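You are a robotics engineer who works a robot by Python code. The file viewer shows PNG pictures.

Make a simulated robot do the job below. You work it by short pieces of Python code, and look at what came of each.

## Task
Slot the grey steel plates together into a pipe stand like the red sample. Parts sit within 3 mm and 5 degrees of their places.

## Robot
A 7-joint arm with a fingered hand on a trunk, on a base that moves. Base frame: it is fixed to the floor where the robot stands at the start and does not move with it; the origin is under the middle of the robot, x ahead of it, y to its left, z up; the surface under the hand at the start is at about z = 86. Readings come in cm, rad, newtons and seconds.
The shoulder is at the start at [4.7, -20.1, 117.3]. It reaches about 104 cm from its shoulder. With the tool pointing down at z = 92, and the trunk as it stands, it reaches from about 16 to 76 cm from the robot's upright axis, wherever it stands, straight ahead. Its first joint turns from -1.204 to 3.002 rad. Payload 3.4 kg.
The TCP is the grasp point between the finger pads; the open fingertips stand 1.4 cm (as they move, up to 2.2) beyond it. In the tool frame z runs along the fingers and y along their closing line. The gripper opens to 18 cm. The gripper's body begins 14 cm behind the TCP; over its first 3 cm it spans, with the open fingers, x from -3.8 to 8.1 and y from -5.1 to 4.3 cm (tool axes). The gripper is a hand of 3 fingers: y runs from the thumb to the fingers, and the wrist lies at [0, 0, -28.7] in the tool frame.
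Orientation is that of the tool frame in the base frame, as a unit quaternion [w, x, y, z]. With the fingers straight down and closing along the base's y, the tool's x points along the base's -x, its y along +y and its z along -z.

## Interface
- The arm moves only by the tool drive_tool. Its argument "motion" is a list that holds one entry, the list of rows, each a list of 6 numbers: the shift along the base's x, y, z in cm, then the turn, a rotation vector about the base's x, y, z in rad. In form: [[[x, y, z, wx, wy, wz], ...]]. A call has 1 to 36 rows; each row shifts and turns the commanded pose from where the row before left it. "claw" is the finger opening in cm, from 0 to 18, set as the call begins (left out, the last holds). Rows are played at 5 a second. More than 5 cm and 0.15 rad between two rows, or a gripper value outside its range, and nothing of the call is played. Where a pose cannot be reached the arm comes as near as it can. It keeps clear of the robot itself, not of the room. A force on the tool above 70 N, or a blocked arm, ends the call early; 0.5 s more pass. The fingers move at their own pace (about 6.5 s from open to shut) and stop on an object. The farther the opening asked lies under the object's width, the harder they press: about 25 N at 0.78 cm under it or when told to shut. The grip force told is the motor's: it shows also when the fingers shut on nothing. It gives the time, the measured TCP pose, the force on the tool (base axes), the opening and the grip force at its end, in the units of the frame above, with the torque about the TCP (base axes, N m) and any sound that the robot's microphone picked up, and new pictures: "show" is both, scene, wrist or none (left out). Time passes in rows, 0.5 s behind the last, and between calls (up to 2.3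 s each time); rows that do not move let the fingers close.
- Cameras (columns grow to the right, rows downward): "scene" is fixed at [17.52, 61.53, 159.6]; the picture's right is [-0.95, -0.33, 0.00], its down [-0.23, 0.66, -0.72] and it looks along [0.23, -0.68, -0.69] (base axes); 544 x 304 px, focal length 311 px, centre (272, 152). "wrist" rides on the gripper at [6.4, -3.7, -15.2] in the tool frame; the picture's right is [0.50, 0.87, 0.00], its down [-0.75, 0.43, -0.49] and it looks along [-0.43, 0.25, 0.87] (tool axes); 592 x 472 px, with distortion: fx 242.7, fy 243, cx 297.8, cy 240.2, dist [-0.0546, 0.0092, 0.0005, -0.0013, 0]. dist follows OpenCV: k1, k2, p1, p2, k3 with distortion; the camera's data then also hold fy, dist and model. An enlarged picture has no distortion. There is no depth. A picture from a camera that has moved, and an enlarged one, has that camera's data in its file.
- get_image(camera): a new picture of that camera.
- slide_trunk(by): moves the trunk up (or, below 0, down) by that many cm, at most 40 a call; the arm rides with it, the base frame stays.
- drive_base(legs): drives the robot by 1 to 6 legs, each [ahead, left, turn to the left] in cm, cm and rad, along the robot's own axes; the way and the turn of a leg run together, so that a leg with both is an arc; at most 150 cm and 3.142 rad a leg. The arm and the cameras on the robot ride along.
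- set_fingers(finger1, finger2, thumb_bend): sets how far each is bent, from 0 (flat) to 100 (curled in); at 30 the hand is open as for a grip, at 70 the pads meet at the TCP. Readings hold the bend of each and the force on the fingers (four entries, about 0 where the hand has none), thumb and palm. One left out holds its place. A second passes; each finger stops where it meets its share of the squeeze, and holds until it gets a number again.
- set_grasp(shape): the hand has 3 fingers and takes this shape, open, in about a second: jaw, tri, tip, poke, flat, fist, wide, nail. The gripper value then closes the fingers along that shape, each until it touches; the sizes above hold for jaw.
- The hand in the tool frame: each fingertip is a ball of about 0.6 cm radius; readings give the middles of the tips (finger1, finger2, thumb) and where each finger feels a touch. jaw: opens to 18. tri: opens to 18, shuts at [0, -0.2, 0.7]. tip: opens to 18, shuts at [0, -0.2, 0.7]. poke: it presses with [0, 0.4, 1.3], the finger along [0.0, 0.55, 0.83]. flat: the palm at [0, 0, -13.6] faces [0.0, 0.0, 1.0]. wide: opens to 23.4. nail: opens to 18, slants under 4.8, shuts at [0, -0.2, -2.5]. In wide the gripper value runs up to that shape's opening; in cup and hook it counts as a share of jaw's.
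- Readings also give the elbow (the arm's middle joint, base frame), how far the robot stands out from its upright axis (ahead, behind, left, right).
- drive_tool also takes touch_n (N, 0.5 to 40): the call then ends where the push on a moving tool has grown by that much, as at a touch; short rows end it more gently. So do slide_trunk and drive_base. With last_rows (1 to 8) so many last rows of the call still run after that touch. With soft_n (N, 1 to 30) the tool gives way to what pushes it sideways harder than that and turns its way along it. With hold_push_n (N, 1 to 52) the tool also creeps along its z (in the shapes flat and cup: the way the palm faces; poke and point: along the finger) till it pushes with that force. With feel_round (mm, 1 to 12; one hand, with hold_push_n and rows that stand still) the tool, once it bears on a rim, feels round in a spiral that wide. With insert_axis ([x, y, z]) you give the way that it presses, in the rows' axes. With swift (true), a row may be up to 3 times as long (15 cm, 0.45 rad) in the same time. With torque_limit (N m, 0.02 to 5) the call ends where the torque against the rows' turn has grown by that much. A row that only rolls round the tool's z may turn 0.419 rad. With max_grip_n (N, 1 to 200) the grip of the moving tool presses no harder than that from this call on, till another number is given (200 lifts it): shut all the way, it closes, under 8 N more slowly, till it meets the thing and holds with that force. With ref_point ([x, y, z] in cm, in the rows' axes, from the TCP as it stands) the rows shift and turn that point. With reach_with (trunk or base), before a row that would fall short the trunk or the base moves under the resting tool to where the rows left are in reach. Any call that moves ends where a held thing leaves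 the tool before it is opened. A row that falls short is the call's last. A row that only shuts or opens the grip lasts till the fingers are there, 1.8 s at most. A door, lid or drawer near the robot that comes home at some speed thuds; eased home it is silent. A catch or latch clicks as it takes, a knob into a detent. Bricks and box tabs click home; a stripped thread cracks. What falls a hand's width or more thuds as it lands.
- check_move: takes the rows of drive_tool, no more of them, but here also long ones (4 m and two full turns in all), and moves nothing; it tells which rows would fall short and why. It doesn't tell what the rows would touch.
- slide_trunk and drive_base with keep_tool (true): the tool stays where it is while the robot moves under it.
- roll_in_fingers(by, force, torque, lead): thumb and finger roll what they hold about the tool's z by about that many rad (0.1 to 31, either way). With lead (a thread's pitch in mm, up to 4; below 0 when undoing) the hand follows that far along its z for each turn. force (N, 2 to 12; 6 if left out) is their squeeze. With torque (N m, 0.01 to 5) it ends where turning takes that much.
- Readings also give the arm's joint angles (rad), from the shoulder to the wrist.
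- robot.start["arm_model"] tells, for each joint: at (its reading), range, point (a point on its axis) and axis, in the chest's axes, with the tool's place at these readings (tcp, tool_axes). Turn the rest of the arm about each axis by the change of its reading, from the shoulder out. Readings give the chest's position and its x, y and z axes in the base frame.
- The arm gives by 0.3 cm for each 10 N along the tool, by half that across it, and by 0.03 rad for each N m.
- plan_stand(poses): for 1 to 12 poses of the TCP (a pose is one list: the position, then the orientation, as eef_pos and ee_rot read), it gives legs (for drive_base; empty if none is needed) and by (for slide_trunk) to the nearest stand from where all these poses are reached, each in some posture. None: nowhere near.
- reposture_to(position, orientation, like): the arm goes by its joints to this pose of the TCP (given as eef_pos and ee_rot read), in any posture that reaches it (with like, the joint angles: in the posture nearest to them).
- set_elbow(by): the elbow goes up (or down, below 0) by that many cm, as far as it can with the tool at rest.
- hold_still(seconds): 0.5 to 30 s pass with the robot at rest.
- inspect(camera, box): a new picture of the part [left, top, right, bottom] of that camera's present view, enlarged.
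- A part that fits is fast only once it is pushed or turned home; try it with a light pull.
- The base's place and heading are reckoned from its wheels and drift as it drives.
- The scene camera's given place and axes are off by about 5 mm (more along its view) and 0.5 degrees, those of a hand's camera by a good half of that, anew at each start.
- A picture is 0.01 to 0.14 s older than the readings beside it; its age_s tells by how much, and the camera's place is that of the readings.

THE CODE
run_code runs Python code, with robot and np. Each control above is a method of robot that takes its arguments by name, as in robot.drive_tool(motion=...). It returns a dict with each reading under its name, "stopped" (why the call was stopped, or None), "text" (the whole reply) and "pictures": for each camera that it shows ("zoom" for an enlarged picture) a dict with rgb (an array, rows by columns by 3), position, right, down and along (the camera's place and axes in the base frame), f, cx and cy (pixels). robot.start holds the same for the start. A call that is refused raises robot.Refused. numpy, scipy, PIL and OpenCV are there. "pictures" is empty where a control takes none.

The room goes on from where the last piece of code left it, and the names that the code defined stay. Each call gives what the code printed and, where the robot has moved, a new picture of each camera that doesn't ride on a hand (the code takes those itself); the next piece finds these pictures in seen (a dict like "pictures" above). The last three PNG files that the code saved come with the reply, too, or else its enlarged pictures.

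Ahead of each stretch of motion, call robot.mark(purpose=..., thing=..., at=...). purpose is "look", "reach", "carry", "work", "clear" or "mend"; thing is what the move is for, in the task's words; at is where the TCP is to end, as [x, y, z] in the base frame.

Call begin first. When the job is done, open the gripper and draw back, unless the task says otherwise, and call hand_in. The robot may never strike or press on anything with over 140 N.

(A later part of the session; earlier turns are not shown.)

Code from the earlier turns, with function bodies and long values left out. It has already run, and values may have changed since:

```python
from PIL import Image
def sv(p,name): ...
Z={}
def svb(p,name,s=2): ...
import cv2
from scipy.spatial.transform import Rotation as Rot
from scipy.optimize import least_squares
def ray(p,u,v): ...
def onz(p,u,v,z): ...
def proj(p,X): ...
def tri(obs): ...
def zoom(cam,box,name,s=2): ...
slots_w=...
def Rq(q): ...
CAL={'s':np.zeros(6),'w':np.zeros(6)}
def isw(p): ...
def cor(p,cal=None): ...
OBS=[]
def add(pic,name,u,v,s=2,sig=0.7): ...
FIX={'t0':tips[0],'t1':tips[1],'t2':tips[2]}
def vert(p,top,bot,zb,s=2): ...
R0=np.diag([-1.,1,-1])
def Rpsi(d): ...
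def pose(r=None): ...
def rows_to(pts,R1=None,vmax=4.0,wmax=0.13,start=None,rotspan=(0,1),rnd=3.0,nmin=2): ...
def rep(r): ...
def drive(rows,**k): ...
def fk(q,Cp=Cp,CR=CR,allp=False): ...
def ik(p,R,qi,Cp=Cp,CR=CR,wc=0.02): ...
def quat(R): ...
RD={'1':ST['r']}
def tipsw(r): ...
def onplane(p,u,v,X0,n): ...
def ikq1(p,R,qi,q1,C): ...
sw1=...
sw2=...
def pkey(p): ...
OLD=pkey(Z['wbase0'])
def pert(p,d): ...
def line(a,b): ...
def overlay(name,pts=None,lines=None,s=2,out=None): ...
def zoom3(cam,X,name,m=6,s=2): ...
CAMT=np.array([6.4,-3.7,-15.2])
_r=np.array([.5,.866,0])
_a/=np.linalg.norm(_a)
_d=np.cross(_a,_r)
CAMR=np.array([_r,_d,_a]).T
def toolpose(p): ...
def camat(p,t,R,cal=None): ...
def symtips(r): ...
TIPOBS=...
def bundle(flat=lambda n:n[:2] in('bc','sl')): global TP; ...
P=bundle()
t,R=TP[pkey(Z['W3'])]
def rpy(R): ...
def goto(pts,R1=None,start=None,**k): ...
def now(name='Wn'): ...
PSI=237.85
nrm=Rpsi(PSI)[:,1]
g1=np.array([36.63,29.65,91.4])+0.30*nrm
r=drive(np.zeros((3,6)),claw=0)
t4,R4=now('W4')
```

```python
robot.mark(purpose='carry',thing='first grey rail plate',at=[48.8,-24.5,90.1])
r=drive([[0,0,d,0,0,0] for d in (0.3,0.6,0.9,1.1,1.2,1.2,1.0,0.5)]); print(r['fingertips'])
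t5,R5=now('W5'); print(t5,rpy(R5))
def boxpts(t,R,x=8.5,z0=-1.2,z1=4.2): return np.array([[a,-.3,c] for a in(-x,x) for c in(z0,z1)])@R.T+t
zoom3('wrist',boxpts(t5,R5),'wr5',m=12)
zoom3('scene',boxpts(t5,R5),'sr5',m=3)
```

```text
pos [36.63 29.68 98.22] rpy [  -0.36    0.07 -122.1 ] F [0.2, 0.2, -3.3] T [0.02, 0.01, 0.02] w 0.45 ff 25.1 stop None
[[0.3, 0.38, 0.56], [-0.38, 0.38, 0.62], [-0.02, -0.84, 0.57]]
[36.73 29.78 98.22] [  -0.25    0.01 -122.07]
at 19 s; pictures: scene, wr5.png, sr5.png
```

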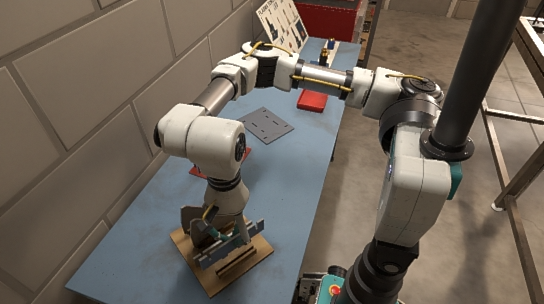

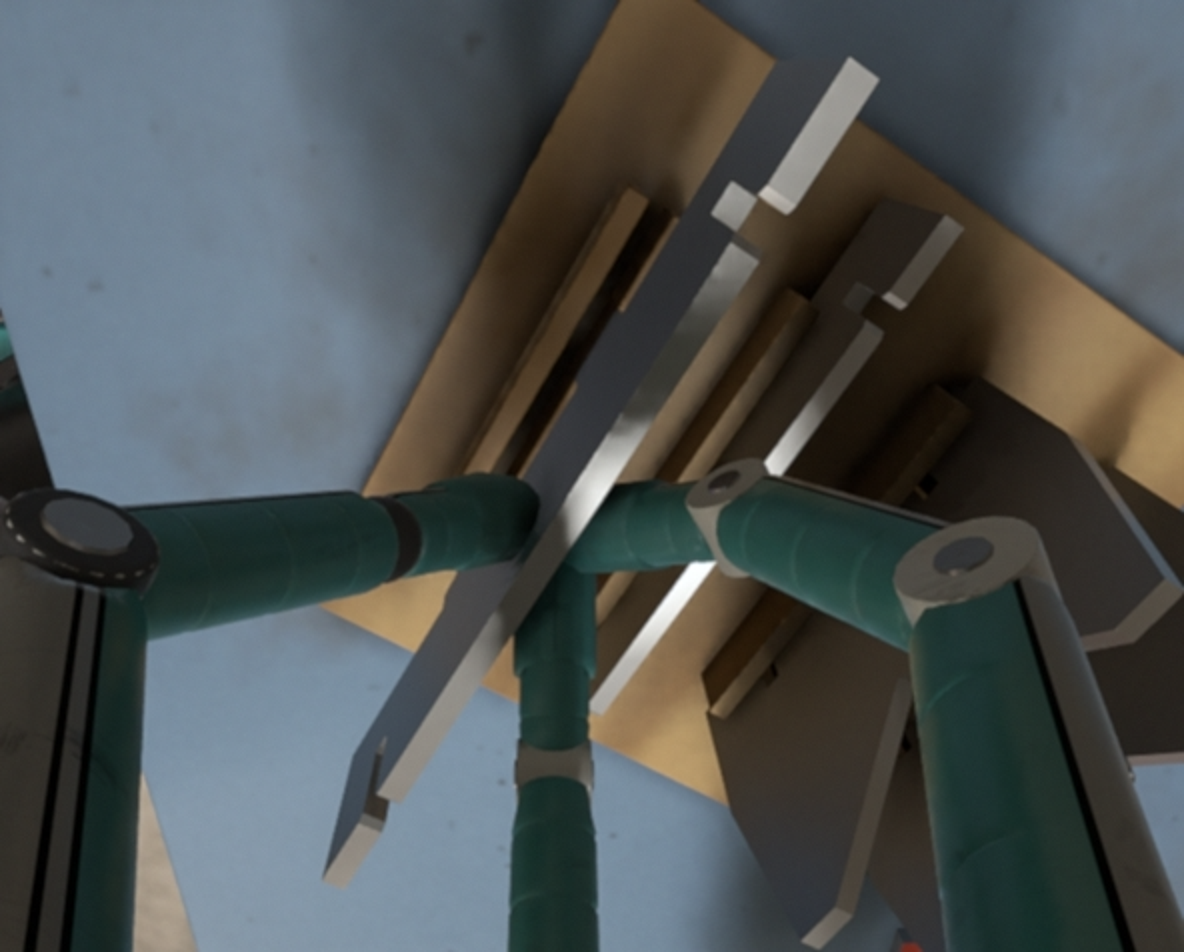

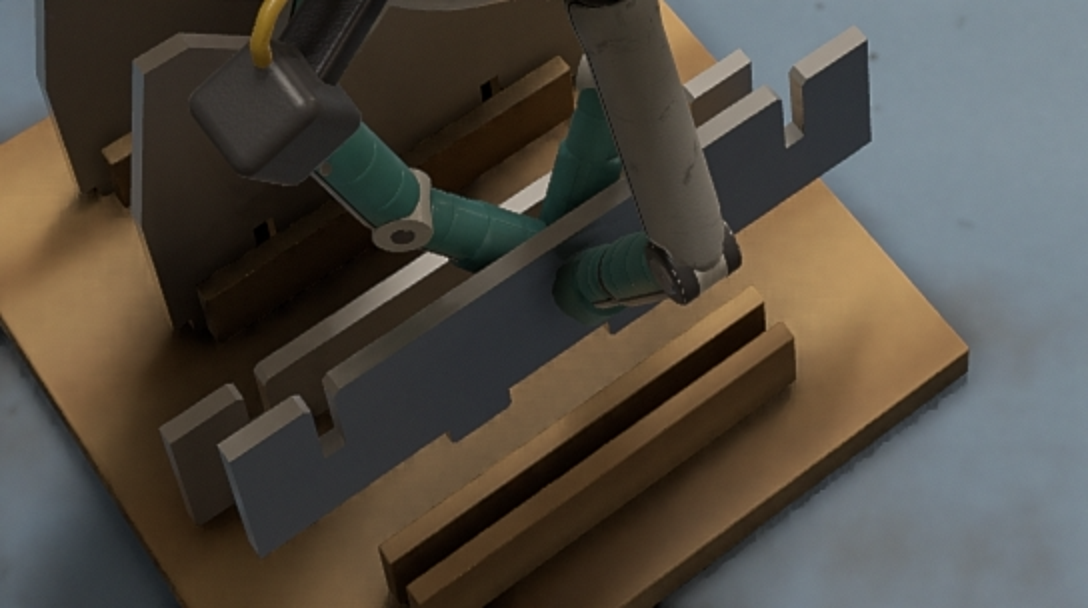

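```python
def fitpart(wn,static,part,init,free=None,verbose=True):
    """static: (pic,X,u,v); part: (pic,model point or fn(params),u,v). returns tool pose, part pose in tool frame"""
    t0,Ra=toolpose(Z[wn]); free=np.array(free if free is not None else [],float)
    def un(x): return t0+x[:3],Rot.from_rotvec(x[3:6]).as_matrix()@Ra,x[6:9],Rot.from_rotvec(x[9:12]).as_matrix()
    def f(x):
        t,R,a,B=un(x); r=[x[:3]/.2,x[3:6]/.003,(x[12:]-free)/.3]
        cams={pn:(camat(Z[pn],t,R) if isw(Z[pn]) else cor(Z[pn])) for pn in {o[0] for o in static+part}}
        for pn,X,u,v in static: r.append((proj(cams[pn],X)[0]*2-[u,v])/1.5)
        for pn,m,u,v in part:
            m=m(x[12:]) if callable(m) else m
            r.append((proj(cams[pn],t+R@(a+B@np.array(m,float)))[0]*2-[u,v])/1.5)
        return np.concatenate(r)
    s=least_squares(f,np.r_[np.zeros(6),init,np.zeros(3),free]); t,R,a,B=un(s.x)
    if verbose:
        print('rms',np.sqrt(np.mean(s.fun**2)).round(2),'max',np.abs(s.fun).max().round(1),'tool',t,rpy(R),'d',s.x[:3],np.degrees(s.x[3:6]))
        print(' in hand',a,np.degrees(s.x[9:12]),'world',t+R@a,rpy(R@B),'free',s.x[12:])
    return t,R,a,B
hl=8.33
part=[('wr5',(hl,-.25,0),851,57),('wr5',(hl,.25,0),880,79),('wr5',(-hl,-.25,0),323,878),('wr5',(-hl,.25,0),345,888),('wr5',lambda f:(hl,-.25,f[0]),777,59),('wr5',lambda f:(-hl,-.25,f[0]),353,754),
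('sr5',(hl,.25,0),217,443),('sr5',(hl,-.25,0),231,461),('sr5',lambda f:(hl,-.25,f[0]),262,558),('sr5',(-hl,.25,0),855,25),('sr5',(-hl,-.25,0),867,41),('sr5',lambda f:(-hl,-.25,f[0]),871,140)]
static=[('wr5',P['r2Ln'],946,214),('wr5',P['r2Lf'],965,227),('wr5',P['v1_6'],819,950),('wr5',P['v1_7'],802,941)]
t,R,a,B=fitpart('wr5',static,part,[0,-.2,-.9],[4.1])
o=t+R@a;M=R@B
for u,v in [(446,434),(455,443),(510,404),(511,388),(606,323),(613,334),(326,458),(344,445),(308,410),(336,391),(786,149),(803,137)]:
    print(M.T@(onplane(cor(Z['sr5']),u/2,v/2,o-.25*M[:,1],M[:,1])-o))
bc=np.mean([P['sl'+k] for k in 'abcd'],0); Rb=Rpsi(150.06)
for k in P:
    if k[:2] in('sl','bc'): print(k,Rb.T@(P[k]-bc))
for pic,sl in (('wbase0',slots_w),('wbase1',sw1),('wbase2',sw2)):
    c=camat(Z[pic],*TP[pkey(Z[pic])])
    for k,v in sl.items():
        Q=np.array([onz(c,q[0]/2,q[1]/2,bc[2]) for q in v]); print(k,np.linalg.norm(Q-np.roll(Q,1,0),axis=1),end=' ')
    print()
zoom3('scene',np.array([[3.8,0,4.4],[-4.2,0,4.4]])@M.T+o,'tabs5',m=2)
```

```text
rms 0.49 max 1.2 tool [36.73 29.57 98.14] [  -0.37    0.01 -121.99] d [-0.   -0.2  -0.09] [0.06 0.1  0.08]
 in hand [ 0.09 -0.17 -0.94] [1.49 0.24 0.35] world [36.64 29.74 99.07] [  -1.86    0.24 -122.35] free [4.11]
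[ 3.67 -0.25  4.2 ]
[ 3.51 -0.25  4.78]
[ 2.04 -0.25  4.73]
[ 1.95 -0.25  4.14]
[-0.63 -0.25  4.13]
[-0.77 -0.25  4.75]
[ 6.4  -0.25  2.1 ]
[ 5.95 -0.25  2.07]
[ 6.49 -0.25  0.  ]
[ 5.82 -0.25 -0.01]
[-5.87 -0.25  2.1 ]
[-6.36 -0.25  2.08]
bc0 [ 8.9   6.72 -0.01]
bc1 [-8.94  6.75  0.03]
bc2 [-8.95 -6.74  0.  ]
bc3 [ 8.87 -6.74  0.02]
sla [ 6.16  5.06 -0.  ]
slb [-6.15  5.07  0.  ]
slc [-6.17 -5.07  0.  ]
sld [ 6.16 -5.06  0.  ]
sll1 [-2.19  3.37 -0.01]
sll2 [ 2.18 -3.38 -0.01]
sls1 [2.78 3.37 0.01]
sls2 [-2.79 -3.38 -0.01]
a [1.45 0.51 1.42 0.48] b [1.44 0.52 1.43 0.51] c [1.45 0.51 1.42 0.53] d [1.42 0.5  1.39 0.52] s1 [0.5  1.64 0.49 1.63] l1 [0.53 3.03 0.5  3.03] s2 [0.5  1.66 0.49 1.65] l2 [0.5  3.02 0.49 3.04] 
a [1.45 0.54 1.41 0.52] b [1.44 0.53 1.42 0.51] c [1.45 0.51 1.42 0.53] s1 [0.52 1.64 0.51 1.65] l1 [0.52 3.03 0.5  3.04] s2 [0.53 1.66 0.51 1.65] l2 [0.53 3.05 0.52 3.07] 
b [1.4  0.52 1.39 0.52] c [1.42 0.55 1.41 0.56] s1 [0.51 1.64 0.51 1.64] l1 [0.51 3.03 0.48 3.04] s2 [0.49 1.66 0.5  1.65] l2 [0.51 3.02 0.51 3.02]
at 19 s; pictures: tabs5.png
```

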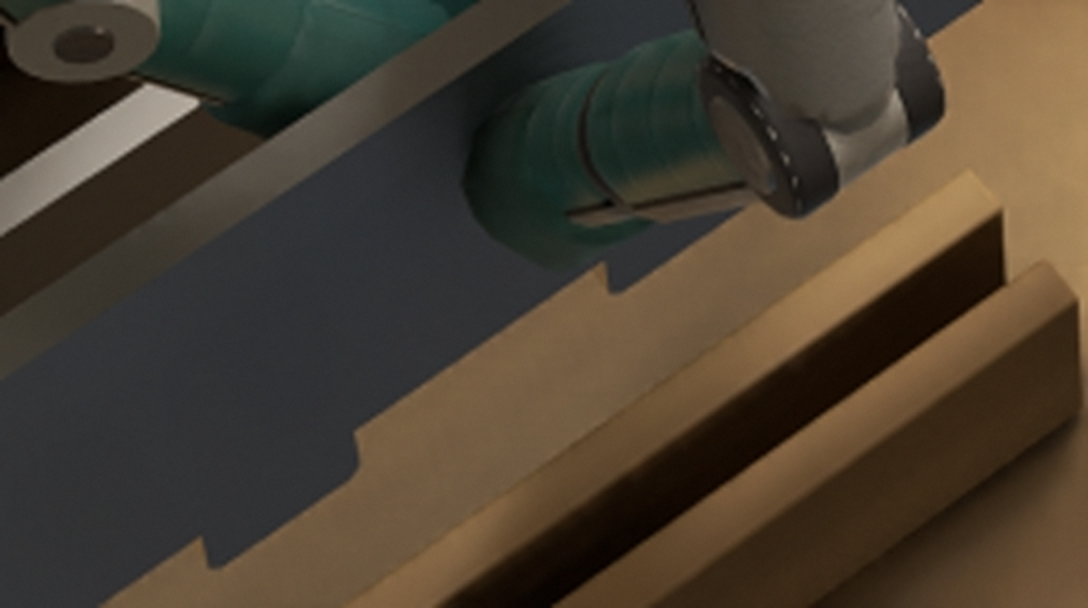

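```python
def toolfor(o,M,a,B):
    R=M@B.T; return o-R@a,R
def railpoly(sg=1):
    pts=[(-8.33,0),(-6.53,0),(-6.43,.1),(-6.43,2.08),(-5.89,2.08),(-5.89,.1),(-5.79,0),(5.79,0),(5.89,.1),(5.89,2.08),(6.43,2.08),(6.43,.1),(6.53,0),(8.33,0),(8.33,4.11),(3.59,4.11),(3.59,4.66),(3.49,4.76),(2.08,4.76),(1.98,4.66),(1.98,4.11),(-.68,4.11),(-.68,4.66),(-.78,4.76),(-3.59,4.76),(-3.69,4.66),(-3.69,4.11),(-8.33,4.11)]
    return [np.array([(sg*x,y,z) for x,z in pts]) for y in(-.25,.25)]
SL={'a':(6.16,5.07,.53,1.44),'b':(-6.16,5.07,.53,1.44),'c':(-6.16,-5.07,.53,1.44),'d':(6.16,-5.07,.53,1.44),'l1':(-2.185,3.375,3.04,.53),'l2':(2.185,-3.375,3.04,.53),'s1':(2.785,3.375,1.65,.53),'s2':(-2.785,-3.375,1.65,.53),'o':(0,0,17.83,13.48)}
def basepoly(): return [np.array([(x+i*w/2,y+j*h/2,0) for i,j in((1,1),(-1,1),(-1,-1),(1,-1))]) for x,y,w,h in SL.values()]
og=bc+Rb@np.array([0,3.375,-4.11]); tg,Rg=toolfor(og,Rb,a,B); print(tg,rpy(Rg))
robot.mark(purpose='carry',thing='first grey rail plate',at=tg.tolist())
rows=rows_to([[36.3,19,103.5],[44.5,-23,103],tg+[0,0,1.8]],Rg,start=(t5,R5),vmax=3,rotspan=(.12,.85),rnd=4)
ck=robot.check_move(motion=[rows.tolist()])['text'];print(len(rows),ck)
assert 'every row' in ck
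r=drive(rows); print(r['joint angles'])
t6,R6=now('W6'); print(t6,rpy(R6))
BP=np.vstack(basepoly())@Rb.T+bc
zoom3('wrist',np.vstack([boxpts(t6,R6),BP[:32]]),'wr6',m=10)
zoom3('scene',np.vstack([boxpts(t6,R6),BP]),'sr6',m=2)
```

```text
[ 46.98 -27.56  90.09] [  1.49  -0.25 150.41]
30 every row is in reach
fingertips at the last pose, as now bent (base frame): [[47.0, -28.3, 91.3], [46.4, -28.0, 91.3], [47.3, -27.1, 91.2]]
pos [ 46.97 -27.82  91.73] rpy [  1.87  -0.33 150.2 ] F [-0.3, 1.0, -2.8] T [0.01, 0.0, -0.01] w 0.46 ff 25.1 stop None
[1.693, 1.328, -1.513, 1.775, -1.567, 1.688, -0.607]
[ 47.12 -27.78  91.8 ] [  2.02  -0.28 150.24]
at 25 s; pictures: scene, wr6.png, sr6.png
```

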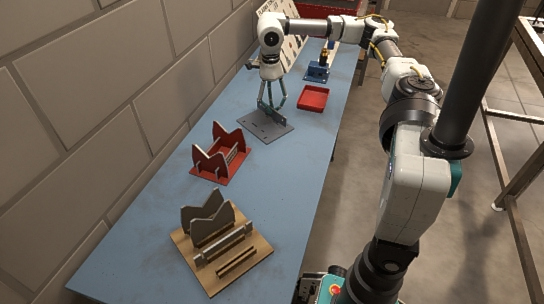

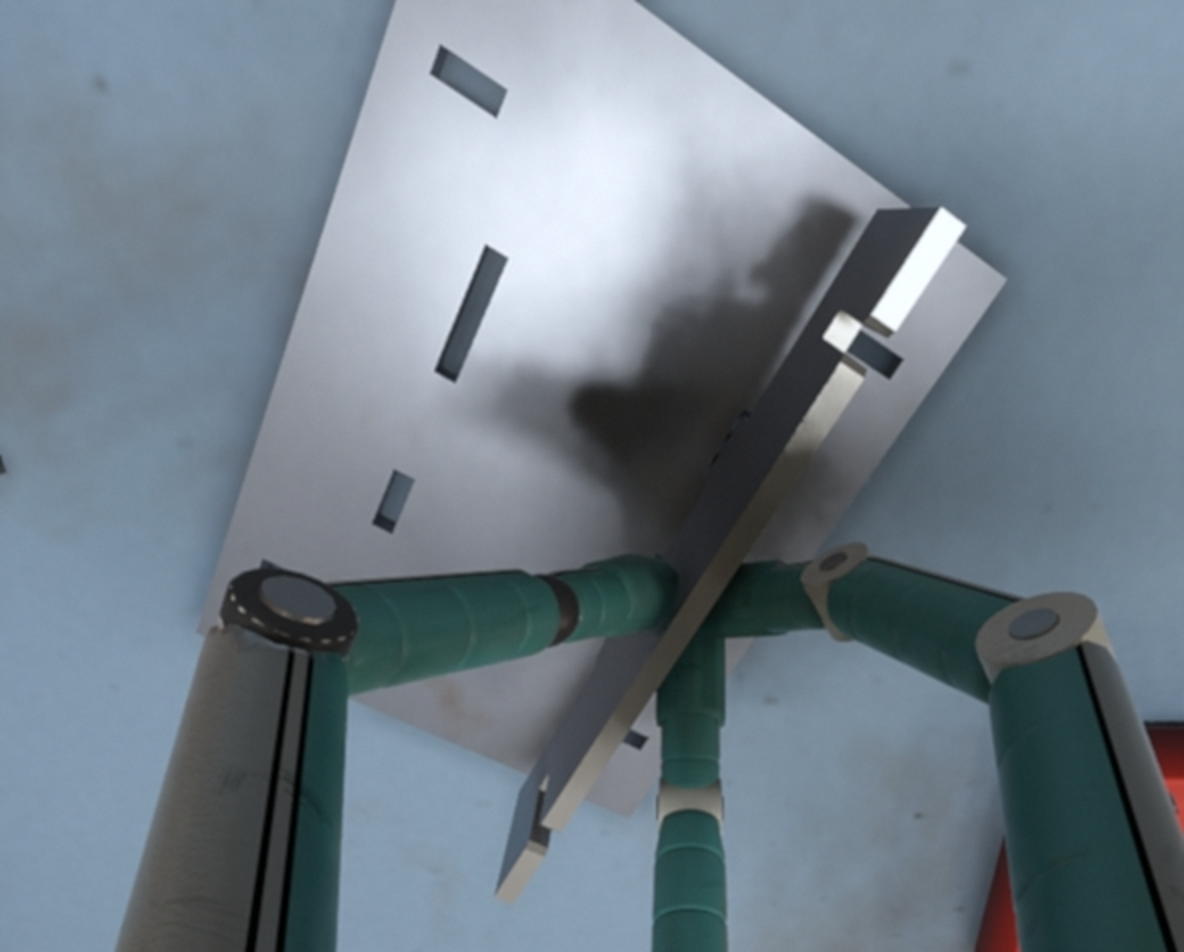

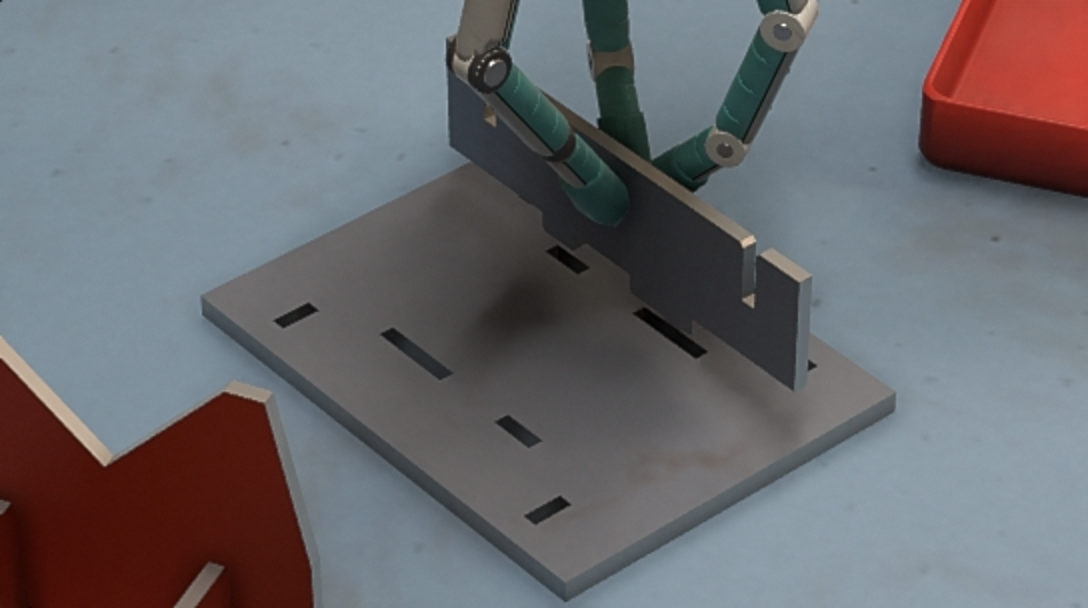

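```python
from scipy.ndimage import map_coordinates,gaussian_filter
def bpt(k,i,j): x,y,w,h=SL[k]; return bc+Rb@np.array([x+i*w/2,y+j*h/2,0])
static=[('wr6',bpt(*k),u,v) for k,u,v in [(('d',1,-1),441,44),(('d',1,1),508,90),(('d',-1,1),497,118),(('d',-1,-1),429,73),(('l2',1,-1),486,244),(('l2',1,1),508,258),(('l2',-1,1),455,382),(('l2',-1,-1),434,372),(('s2',1,-1),394,469),(('s2',1,1),414,479),(('s2',-1,1),392,533),(('s2',-1,-1),372,524),(('a',1,1),904,359),(('a',-1,1),891,379),(('b',1,1),648,738),(('b',-1,1),641,749),(('o',1,1),1007,279),(('o',-1,1),628,816),(('o',-1,-1),198,630)]]
H=4.11
part=[('wr6',(hl,-.25,0),941,207),('wr6',(hl,.25,0),967,225),('wr6',(-hl,-.25,0),495,894),('wr6',(-hl,.25,0),513,902),('wr6',(hl,-.25,H),877,209),('wr6',(-hl,-.25,H),520,789),
('sr6',(-hl,-.25,0),800,282),('sr6',(-hl,.25,0),811,275),('sr6',(-hl,-.25,H),795,391),('sr6',(-hl,.25,H),807,385),('sr6',(hl,-.25,H),449,146),('sr6',(hl,-.25,0),446,38)]
t,R,a,B=fitpart('wr6',static,part,a)
def inpoly(x,z,Q):
    ins=np.zeros(len(x),bool)
    for (x1,z1),(x2,z2) in zip(Q,np.roll(Q,-1,0)):
        if z1!=z2: ins^=((z1>z)!=(z2>z))&(x<(x2-x1)*(z-z1)/(z2-z1)+x1)
    return ins
def hidden(X,O,prisms,hand):
    h=np.zeros(len(X),bool)
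    for poly,o,M in prisms:
        x=(X-o)@M; c=(O-o)@M; d=c-x; L=np.linalg.norm(d,axis=1)
        for y in np.linspace(-.24,.24,13):
            s=(y-x[:,1])/d[:,1]; q=x+d*s[:,None]
            h|=(s*L>0.004)&(s<1)&inpoly(q[:,0],q[:,2],poly[0][:,[0,2]])
    if hand:
        t,R,rt=hand; x=(X-t)@R; c=(O-t)@R; d=c-x; L=np.linalg.norm(d,axis=1); d/=L[:,None]
        for dv in ([.866,.5],[-.866,.5],[0,-1]):
            J=np.array([(rt,.6,.95),(rt+2.7,-1.9,1.15),(4.9+rt/2,-7.1,1.4),(3.5,-15,1.4)])
            for k in range(3):
                for s in np.linspace(0,1,8):
                    rr_,zz,rad=J[k]+(J[k+1]-J[k])*s; Cc=np.array([dv[0]*rr_,dv[1]*rr_,zz])
                    w=Cc-x; al=np.clip((w*d).sum(1),0,L); h|=np.linalg.norm(w-d*al[:,None],axis=1)<rad
        if L.min()>40:
            for Cc,rad in (([0,0,-17],5.5),([0,0,-23],5),([0,0,-30],8),([6.6,-3.8,-16.2],2.4)):
                w=np.array(Cc)-x; al=np.clip((w*d).sum(1),0,L); h|=np.linalg.norm(w-d*al[:,None],axis=1)<rad
    return h
def samples(loops,cross,step=.2):
    E=[(L[i],L[(i+1)%len(L)]) for L in loops for i in range(len(L))]
    if cross: E+=[(p,q) for p,q in zip(*loops)]
    X=[];D=[]
    for p,q in E:
        l=np.linalg.norm(q-p)
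        if l<.3: continue
        n=max(2,min(int(l/step),int(6+l*1.5)))
        for s in np.linspace(.15/l,1-.15/l,n): X.append(p+(q-p)*s);D.append((q-p)/l)
    return np.array(X),np.array(D)
def findedges(pic,cam,X,D,rng):
    if 'g' not in pic: pic['g']=[gaussian_filter(pic['rgb'][:,:,k].astype(float),.7) for k in range(3)]
    u=proj(cam,X); tn=proj(cam,X+.05*D)-u; tn/=np.linalg.norm(tn,axis=1)[:,None]; n=np.c_[-tn[:,1],tn[:,0]]
    s=np.arange(-rng-.5,rng+.51,.125)
    G=u[:,None,None]+s[None,:,None,None]*n[:,None,None]+np.array([-1.,0,1])[None,None,:,None]*tn[:,None,None]-.5
    I=np.stack([map_coordinates(g,[G[...,1],G[...,0]],order=2,mode='nearest').mean(2) for g in pic['g']],-1)
    g=np.linalg.norm(I[:,8:]-I[:,:-8],axis=2); ss=s[4:-4]
    k=g.argmax(1); Hh,Ww=pic['rgb'].shape[:2]
    ok=(k>0)&(k<len(ss)-1)&(g.max(1)>6)&(u[:,0]>3)&(u[:,0]<Ww-3)&(u[:,1]>3)&(u[:,1]<Hh-3)
    return u+ss[k][:,None]*n,n,ok
def edgefit(pics,t,R,a,B,poly,statics,rngs=(3,2,1.5,1.5),rt=.7,show=True):
    """statics: list of (loops,o,M,isprism). poly: held part or None"""
    t0,Ra=toolpose(Z[[p for p in pics if isw(Z[p])][0]])
    SS=[samples(l,pr) for l,o,M,pr in statics]; Xs=np.vstack([x@s[2].T+s[1] for (x,d),s in zip(SS,statics)]); Ds=np.vstack([d@s[2].T for (x,d),s in zip(SS,statics)])
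    Xp,Dp=samples(poly,True) if poly is not None else (np.zeros((0,3)),)*2
    x=np.r_[t-t0,Rot.from_matrix(R@Ra.T).as_rotvec(),a,Rot.from_matrix(B).as_rotvec()]; xi=x.copy()
    def un(x): return t0+x[:3],Rot.from_rotvec(x[3:6]).as_matrix()@Ra,x[6:9],Rot.from_rotvec(x[9:12]).as_matrix()
    def cam(pn,t,R): return camat(Z[pn],t,R) if isw(Z[pn]) else cor(Z[pn])
    for rng in rngs:
        t,R,a,B=un(x); o=t+R@a;M=R@B; prisms=[s[:3] for s in statics if s[3]]+([(poly,o,M)] if poly is not None else []); obs=[]
        for pn in pics:
            c=cam(pn,t,R)
            for held,Xm,Xw,Dw in ((0,Xs,Xs,Ds),(1,Xp,Xp@M.T+o,Dp@M.T)):
                if not len(Xm): continue
                v=~hidden(Xw,c['position'],prisms,(t,R,rt))
                if not v.any(): continue
                e,n,ok=findedges(Z[pn],c,Xw[v],Dw[v],rng); obs.append((pn,held,Xm[v][ok],e[ok],n[ok]))
        def parts(x):
            t,R,a,B=un(x); return [((proj(cam(pn,t,R),X@(R@B).T+t+R@a if held else X)-e)*n).sum(1) for pn,held,X,e,n in obs]
        x=least_squares(lambda x:np.concatenate([x[:3]/.3,x[3:6]/.004,(x[6:9]-xi[6:9]),(x[9:]-xi[9:])*10]+[r/.4 for r in parts(x)]),x,loss='cauchy',f_scale=max(1,rng/2),x_scale=[1,1,1,.05,.05,.05]*2).x
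    t,R,a,B=un(x); o=t+R@a;M=R@B
    print([(ob[0],ob[1],len(r),round(float(np.median(np.abs(r))),2)) for ob,r in zip(obs,parts(x)) if len(r)])
    print(' tool',t,rpy(R),'d',x[:3],np.degrees(x[3:6]),'| in hand',a,np.degrees(x[9:]))
    if poly is not None: print(' part in base frame',np.round(Rb.T@(o-bc),3).tolist(),rpy(M))
    if show:
        for pn in pics:
            im=cv2.resize(Z[pn]['rgb'],None,fx=2,fy=2,interpolation=cv2.INTER_CUBIC)
            for p_,held,X,e,n in obs:
                if p_==pn and len(X):
                    for u in proj(cam(pn,t,R),X@M.T+o if held else X)*2-.5: cv2.circle(im,tuple(int(round(k*16)) for k in u),16,(255,255,0) if held else (255,60,60),-1,cv2.LINE_AA,4)
            Image.fromarray(im).save(pn+'.png')
    return t,R,a,B
STAT=[(basepoly(),bc,Rb,False)]
t,R,a,B=edgefit(['wr6','sr6'],t,R,a,B,railpoly(),STAT)
def tabs(t,R,a,B,pts): return np.round((np.array(pts)@(R@B).T+t+R@a-bc)@Rb,3).tolist()
print(tabs(t,R,a,B,[(2.785,0,4.76),(-2.185,0,4.76)]))
```

```text
rms 0.54 max 1.7 tool [ 47.1  -27.44  91.83] [  1.89  -0.36 150.22] d [-0.02  0.34  0.03] [ 0.15  0.   -0.01]
 in hand [ 0.1  -0.15 -0.86] [ 1.89 -0.05  0.68] world [ 47.28 -27.34  92.69] [  0.01  -0.4  149.54] free []
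[('wr6', 0, 143, 0.25), ('wr6', 1, 179, 0.23), ('sr6', 0, 215, 0.13), ('sr6', 1, 157, 0.14)]
 tool [ 47.1  -27.46  91.74] [  1.67  -0.48 150.17] d [-0.02  0.32 -0.06] [ 0.4  -0.   -0.07] | in hand [ 0.07 -0.16 -0.95] [1.89 0.09 0.61]
 part in base frame [0.035, 3.234, -5.765] [ -0.22  -0.38 149.56]
[[2.788, 3.239, -0.986], [-2.181, 3.196, -1.02]]
at 25 s; pictures: wr6.png, sr6.png
```

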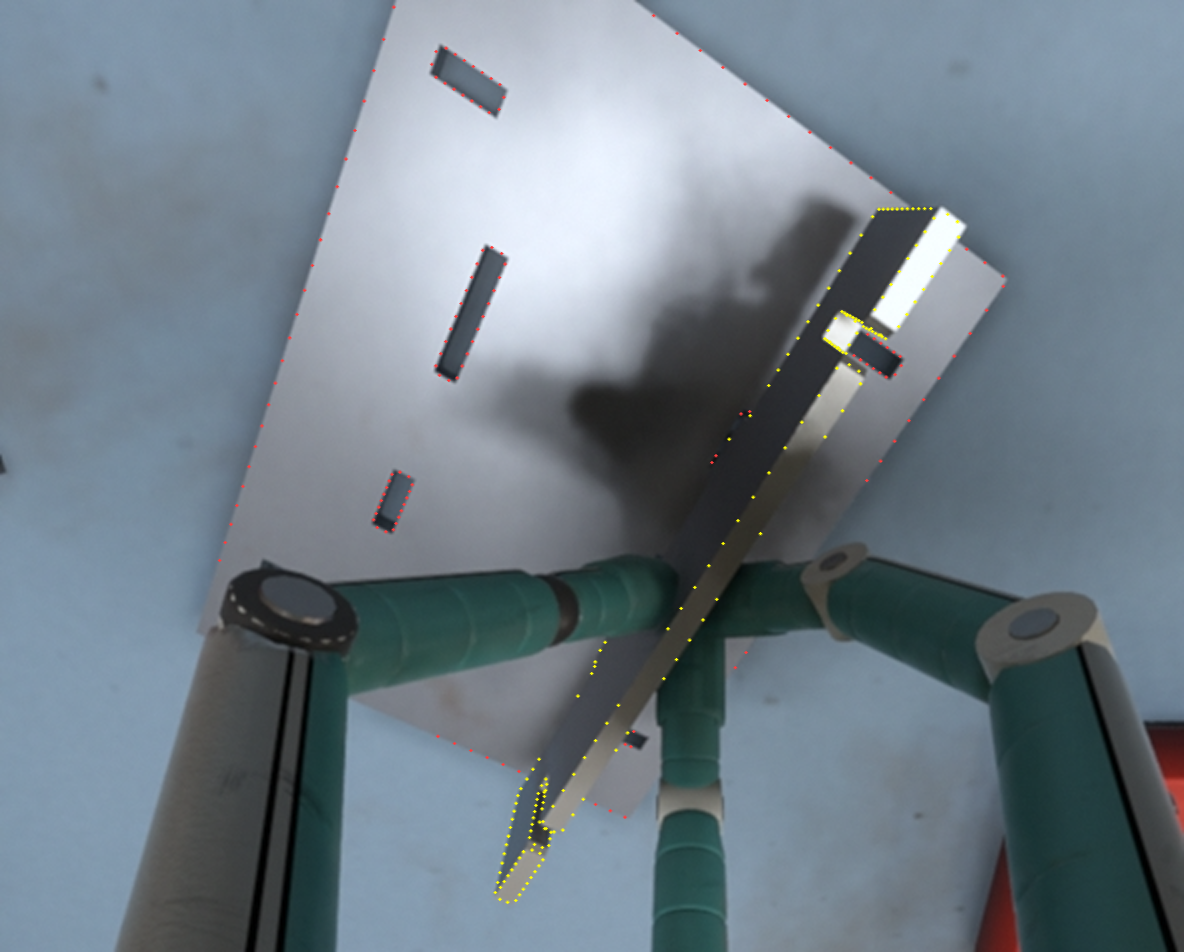

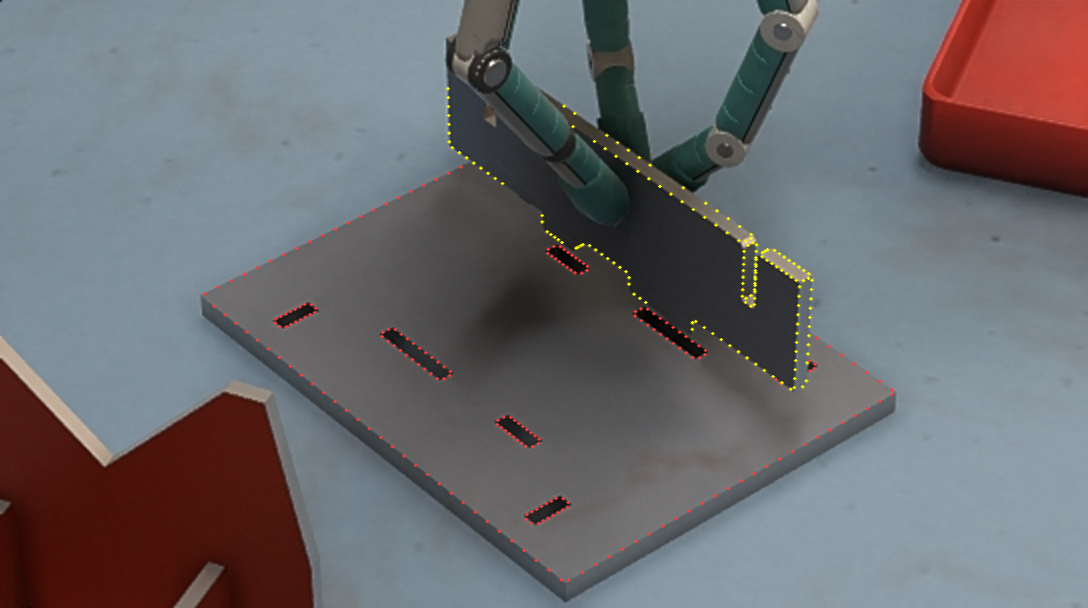

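```python
CNT=[6]
def remeasure(poly,pred,extra=None,show=True,rngs=(6,4,3,2,1.5,1.5)):
    global t,R,a,B
    CNT[0]+=1;k=CNT[0]; tp,Rp=pred
    X=np.vstack(poly)@(Rp@B).T+tp+Rp@a; BP=np.vstack(basepoly())@Rb.T+bc
    zoom3('wrist',np.vstack([X,BP[:32]]),'wr%d'%k,m=8,s=0); zoom3('scene',np.vstack([X,BP]),'sr%d'%k,m=2,s=0)
    t,R,a,B=edgefit(['wr%d'%k,'sr%d'%k],tp,Rp,a,B,poly,STAT,rngs=rngs,show=show)
tg,Rg=toolfor(og,Rb,a,B)
goto([tg+[0,0,0.95]],Rg,start=(t,R),vmax=.4,nmin=3)
remeasure(railpoly(),(tg+[0,0,.95],Rg))
RT=[(2.785,0,4.76),(-2.185,0,4.76)]
print(tabs(t,R,a,B,RT))
```

```text
pos [ 46.8  -27.83  91.08] rpy [  1.67  -0.04 150.68] F [-0.7, -0.8, -3.1] T [-0.03, -0.01, 0.0] w 0.46 ff 25.1 stop None
[('wr7', 0, 152, 0.25), ('wr7', 1, 190, 0.24), ('sr7', 0, 192, 0.13), ('sr7', 1, 162, 0.15)]
 tool [ 46.95 -27.52  91.02] [  1.34  -0.28 150.69] d [ 0.11  0.38 -0.1 ] [ 0.37  0.16 -0.08] | in hand [ 0.06 -0.16 -0.96] [1.99 0.15 0.6 ]
 part in base frame [-0.078, 3.367, -5.056] [ -0.64  -0.13 150.09]
[[2.696, 3.313, -0.29], [-2.274, 3.316, -0.301]]
at 27 s; pictures: scene, wr7.png, sr7.png
```

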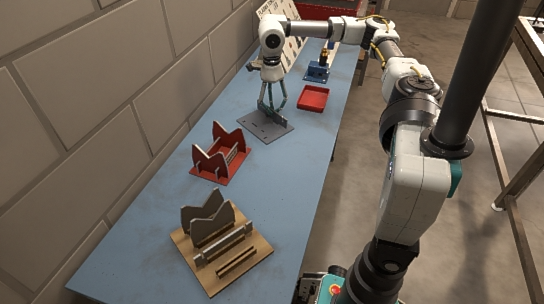

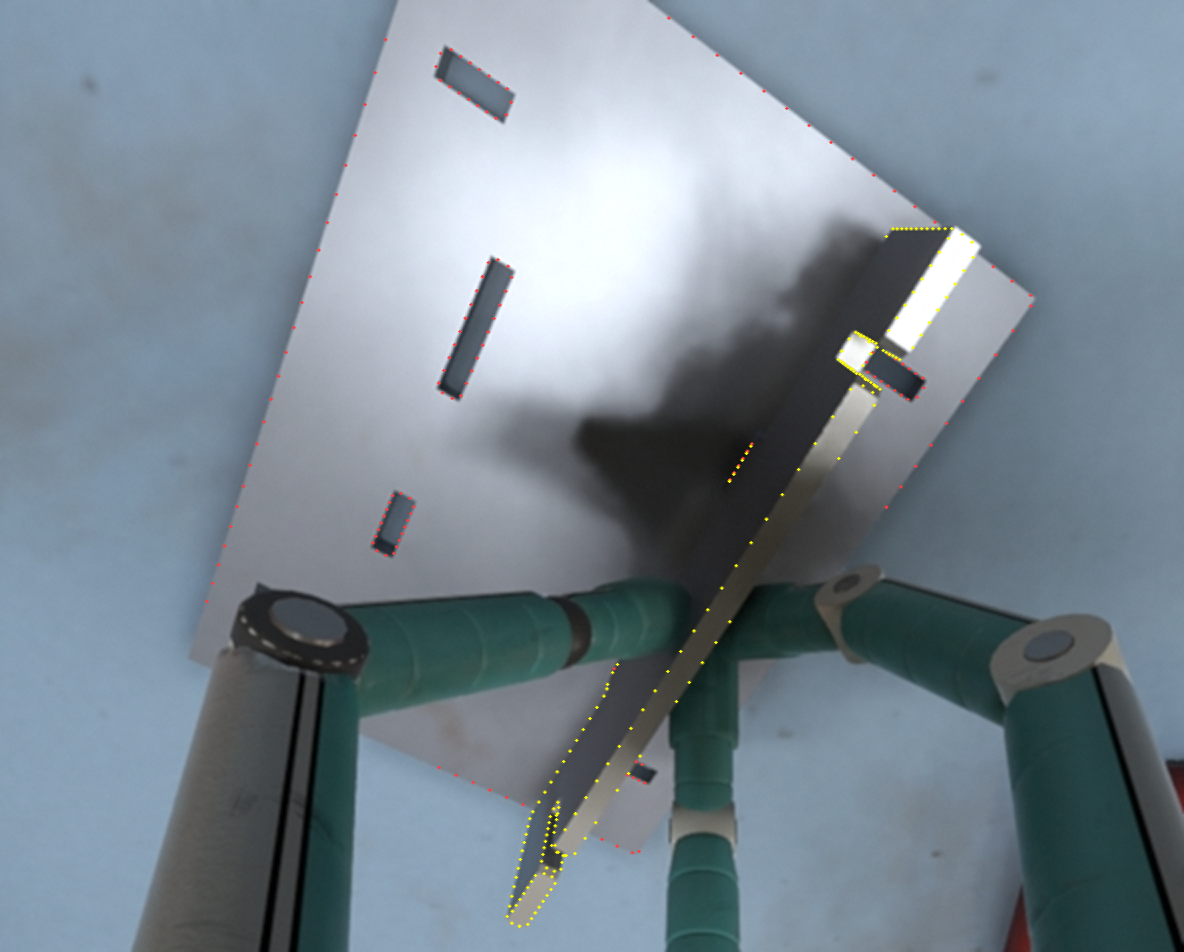

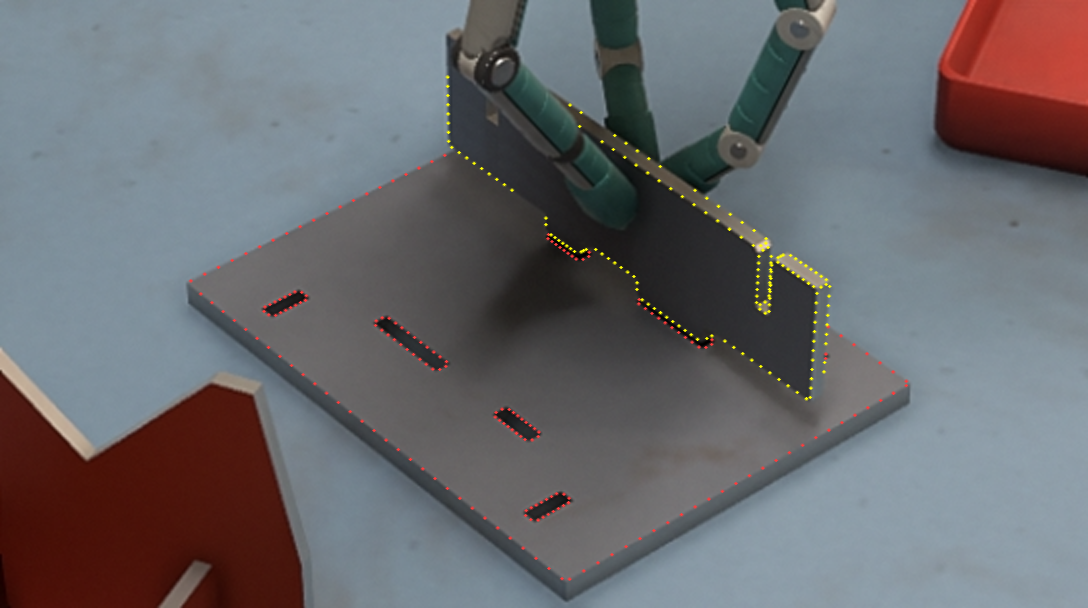

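```python
d=Rb@np.array([0.08,0.06,0.15])
rows=[list(d)+[0,0,0]]+[[0,0,-0.12,0,0,0]]*8
r=drive(rows,touch_n=5)
remeasure(railpoly(),(t+Rb@np.array([.08,.06,0])+[0,0,r['eef_pos'][2]-91.08],R))
print(tabs(t,R,a,B,RT))
```

```text
pos [ 47.1  -28.01  90.1 ] rpy [  1.67  -0.04 150.68] F [-1.3, 1.0, -0.1] T [-0.01, 0.01, 0.01] w 0.46 ff 24.8 stop None
[('wr8', 0, 147, 0.13), ('wr8', 1, 183, 0.24), ('sr8', 0, 177, 0.13), ('sr8', 1, 136, 0.24)]
 tool [ 47.04 -27.61  90.09] [  1.57  -0.17 150.71] d [0.06 0.4  0.01] [0.08 0.11 0.05] | in hand [ 0.05 -0.15 -0.98] [1.87 0.08 0.63]
 part in base frame [0.034, 3.405, -4.142] [ -0.31  -0.08 150.08]
[[2.812, 3.378, 0.622], [-2.158, 3.38, 0.615]]
at 29 s; pictures: scene, wr8.png, sr8.png
```

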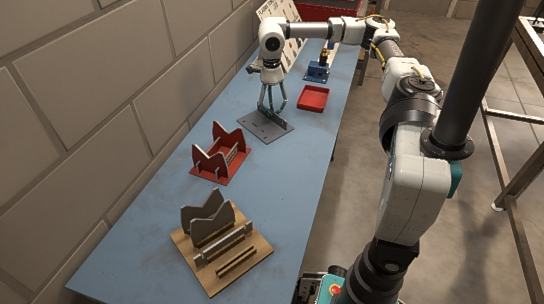

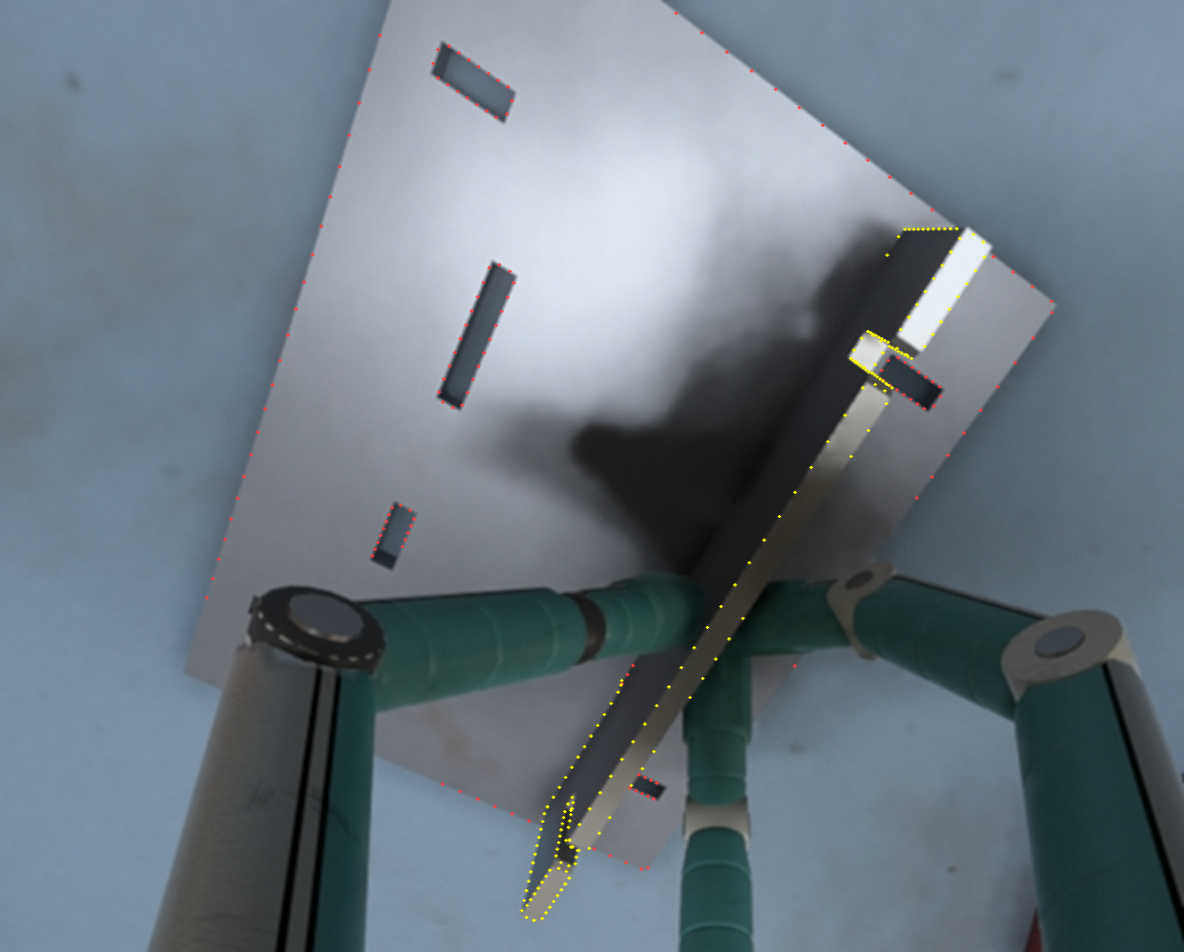

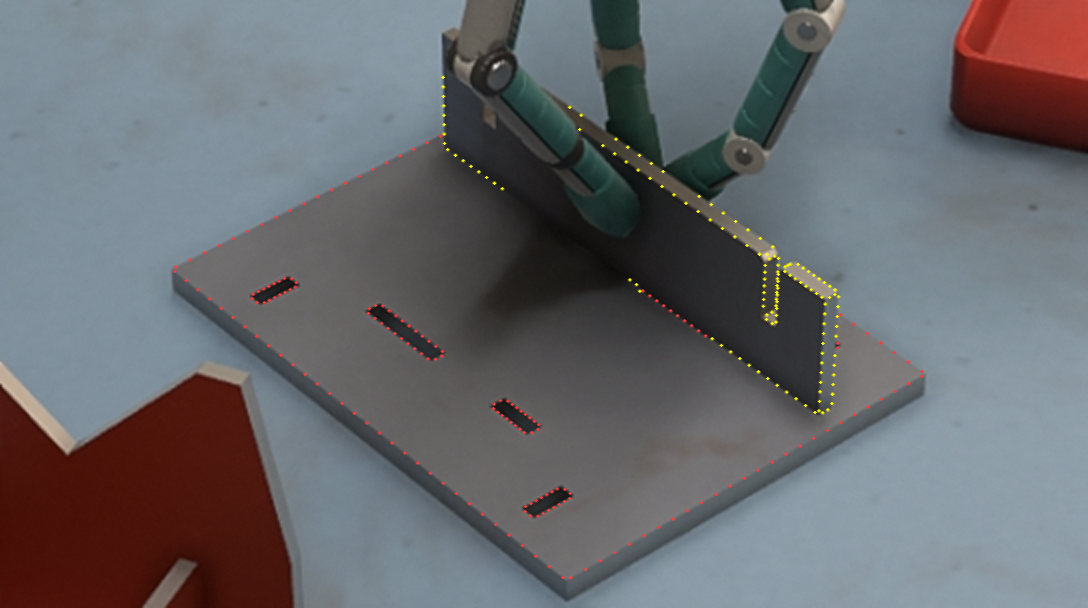

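```python
robot.mark(purpose='work',thing='first grey rail plate',at=(t-[0,0,.1]).tolist())
r=drive([[0,0,-0.12,0,0,0]]*3,touch_n=8)
robot.mark(purpose='clear',thing='first grey rail plate',at=(t+[0,0,4]).tolist())
r=drive(np.zeros((1,6)),claw=3.2)
assert r['gripper_width']>2.5
M2=Rpsi(237.9); B4=Rot.from_rotvec([np.radians(4),0,0]).as_matrix()
o2=np.array([40.84,27.01,92.18]); g2,Rg2=toolfor(o2,M2,np.array([0,-.13,-.9]),B4); print(g2)
robot.mark(purpose='reach',thing='second grey rail plate',at=g2.tolist())
st=now()
rows=rows_to([st[0]+[0,0,9],[38,-8,103],[g2[0]-2,g2[1],103],g2+[-.5,.5,4]],Rg2,start=st,vmax=3.6,rotspan=(.1,.8),rnd=4)
ck=robot.check_move(motion=[rows.tolist()])['text'];print(len(rows),ck)
assert 'every row' in ck
r=drive(rows)
t,R=now()
zoom3('wrist',[P[k] for k in P if k[:2] in('r2','v1')],'wr9',m=15); overlay('wr9',list(P.values()))
zoom('scene',[226,96,306,152],'base9')
```

```text
pos [ 47.08 -28.06  90.05] rpy [  1.56  -0.07 150.82] F [-1.0, 2.0, 6.0] T [0.02, 0.0, -0.02] w 0.49 ff 25.2 stop None
pos [ 46.96 -28.07  90.07] rpy [  1.67  -0.04 150.82] F [0.3, 0.3, 0.1] T [0.04, 0.03, -0.03] w 3.34 ff 0.1 stop None
[41.   26.91 91.29]
27 every row is in reach
fingertips at the last pose, as now bent (base frame): [[42.4, 28.6, 94.3], [40.2, 25.1, 94.3], [38.5, 28.6, 94.0]]
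pos [40.33 27.61 95.  ] rpy [   4.16    0.18 -121.94] F [-0.3, 0.0, 0.1] T [-0.01, 0.0, 0.01] w 3.28 ff 0.1 stop None
at 38 s; pictures: scene, wr9.png, base9.png
```

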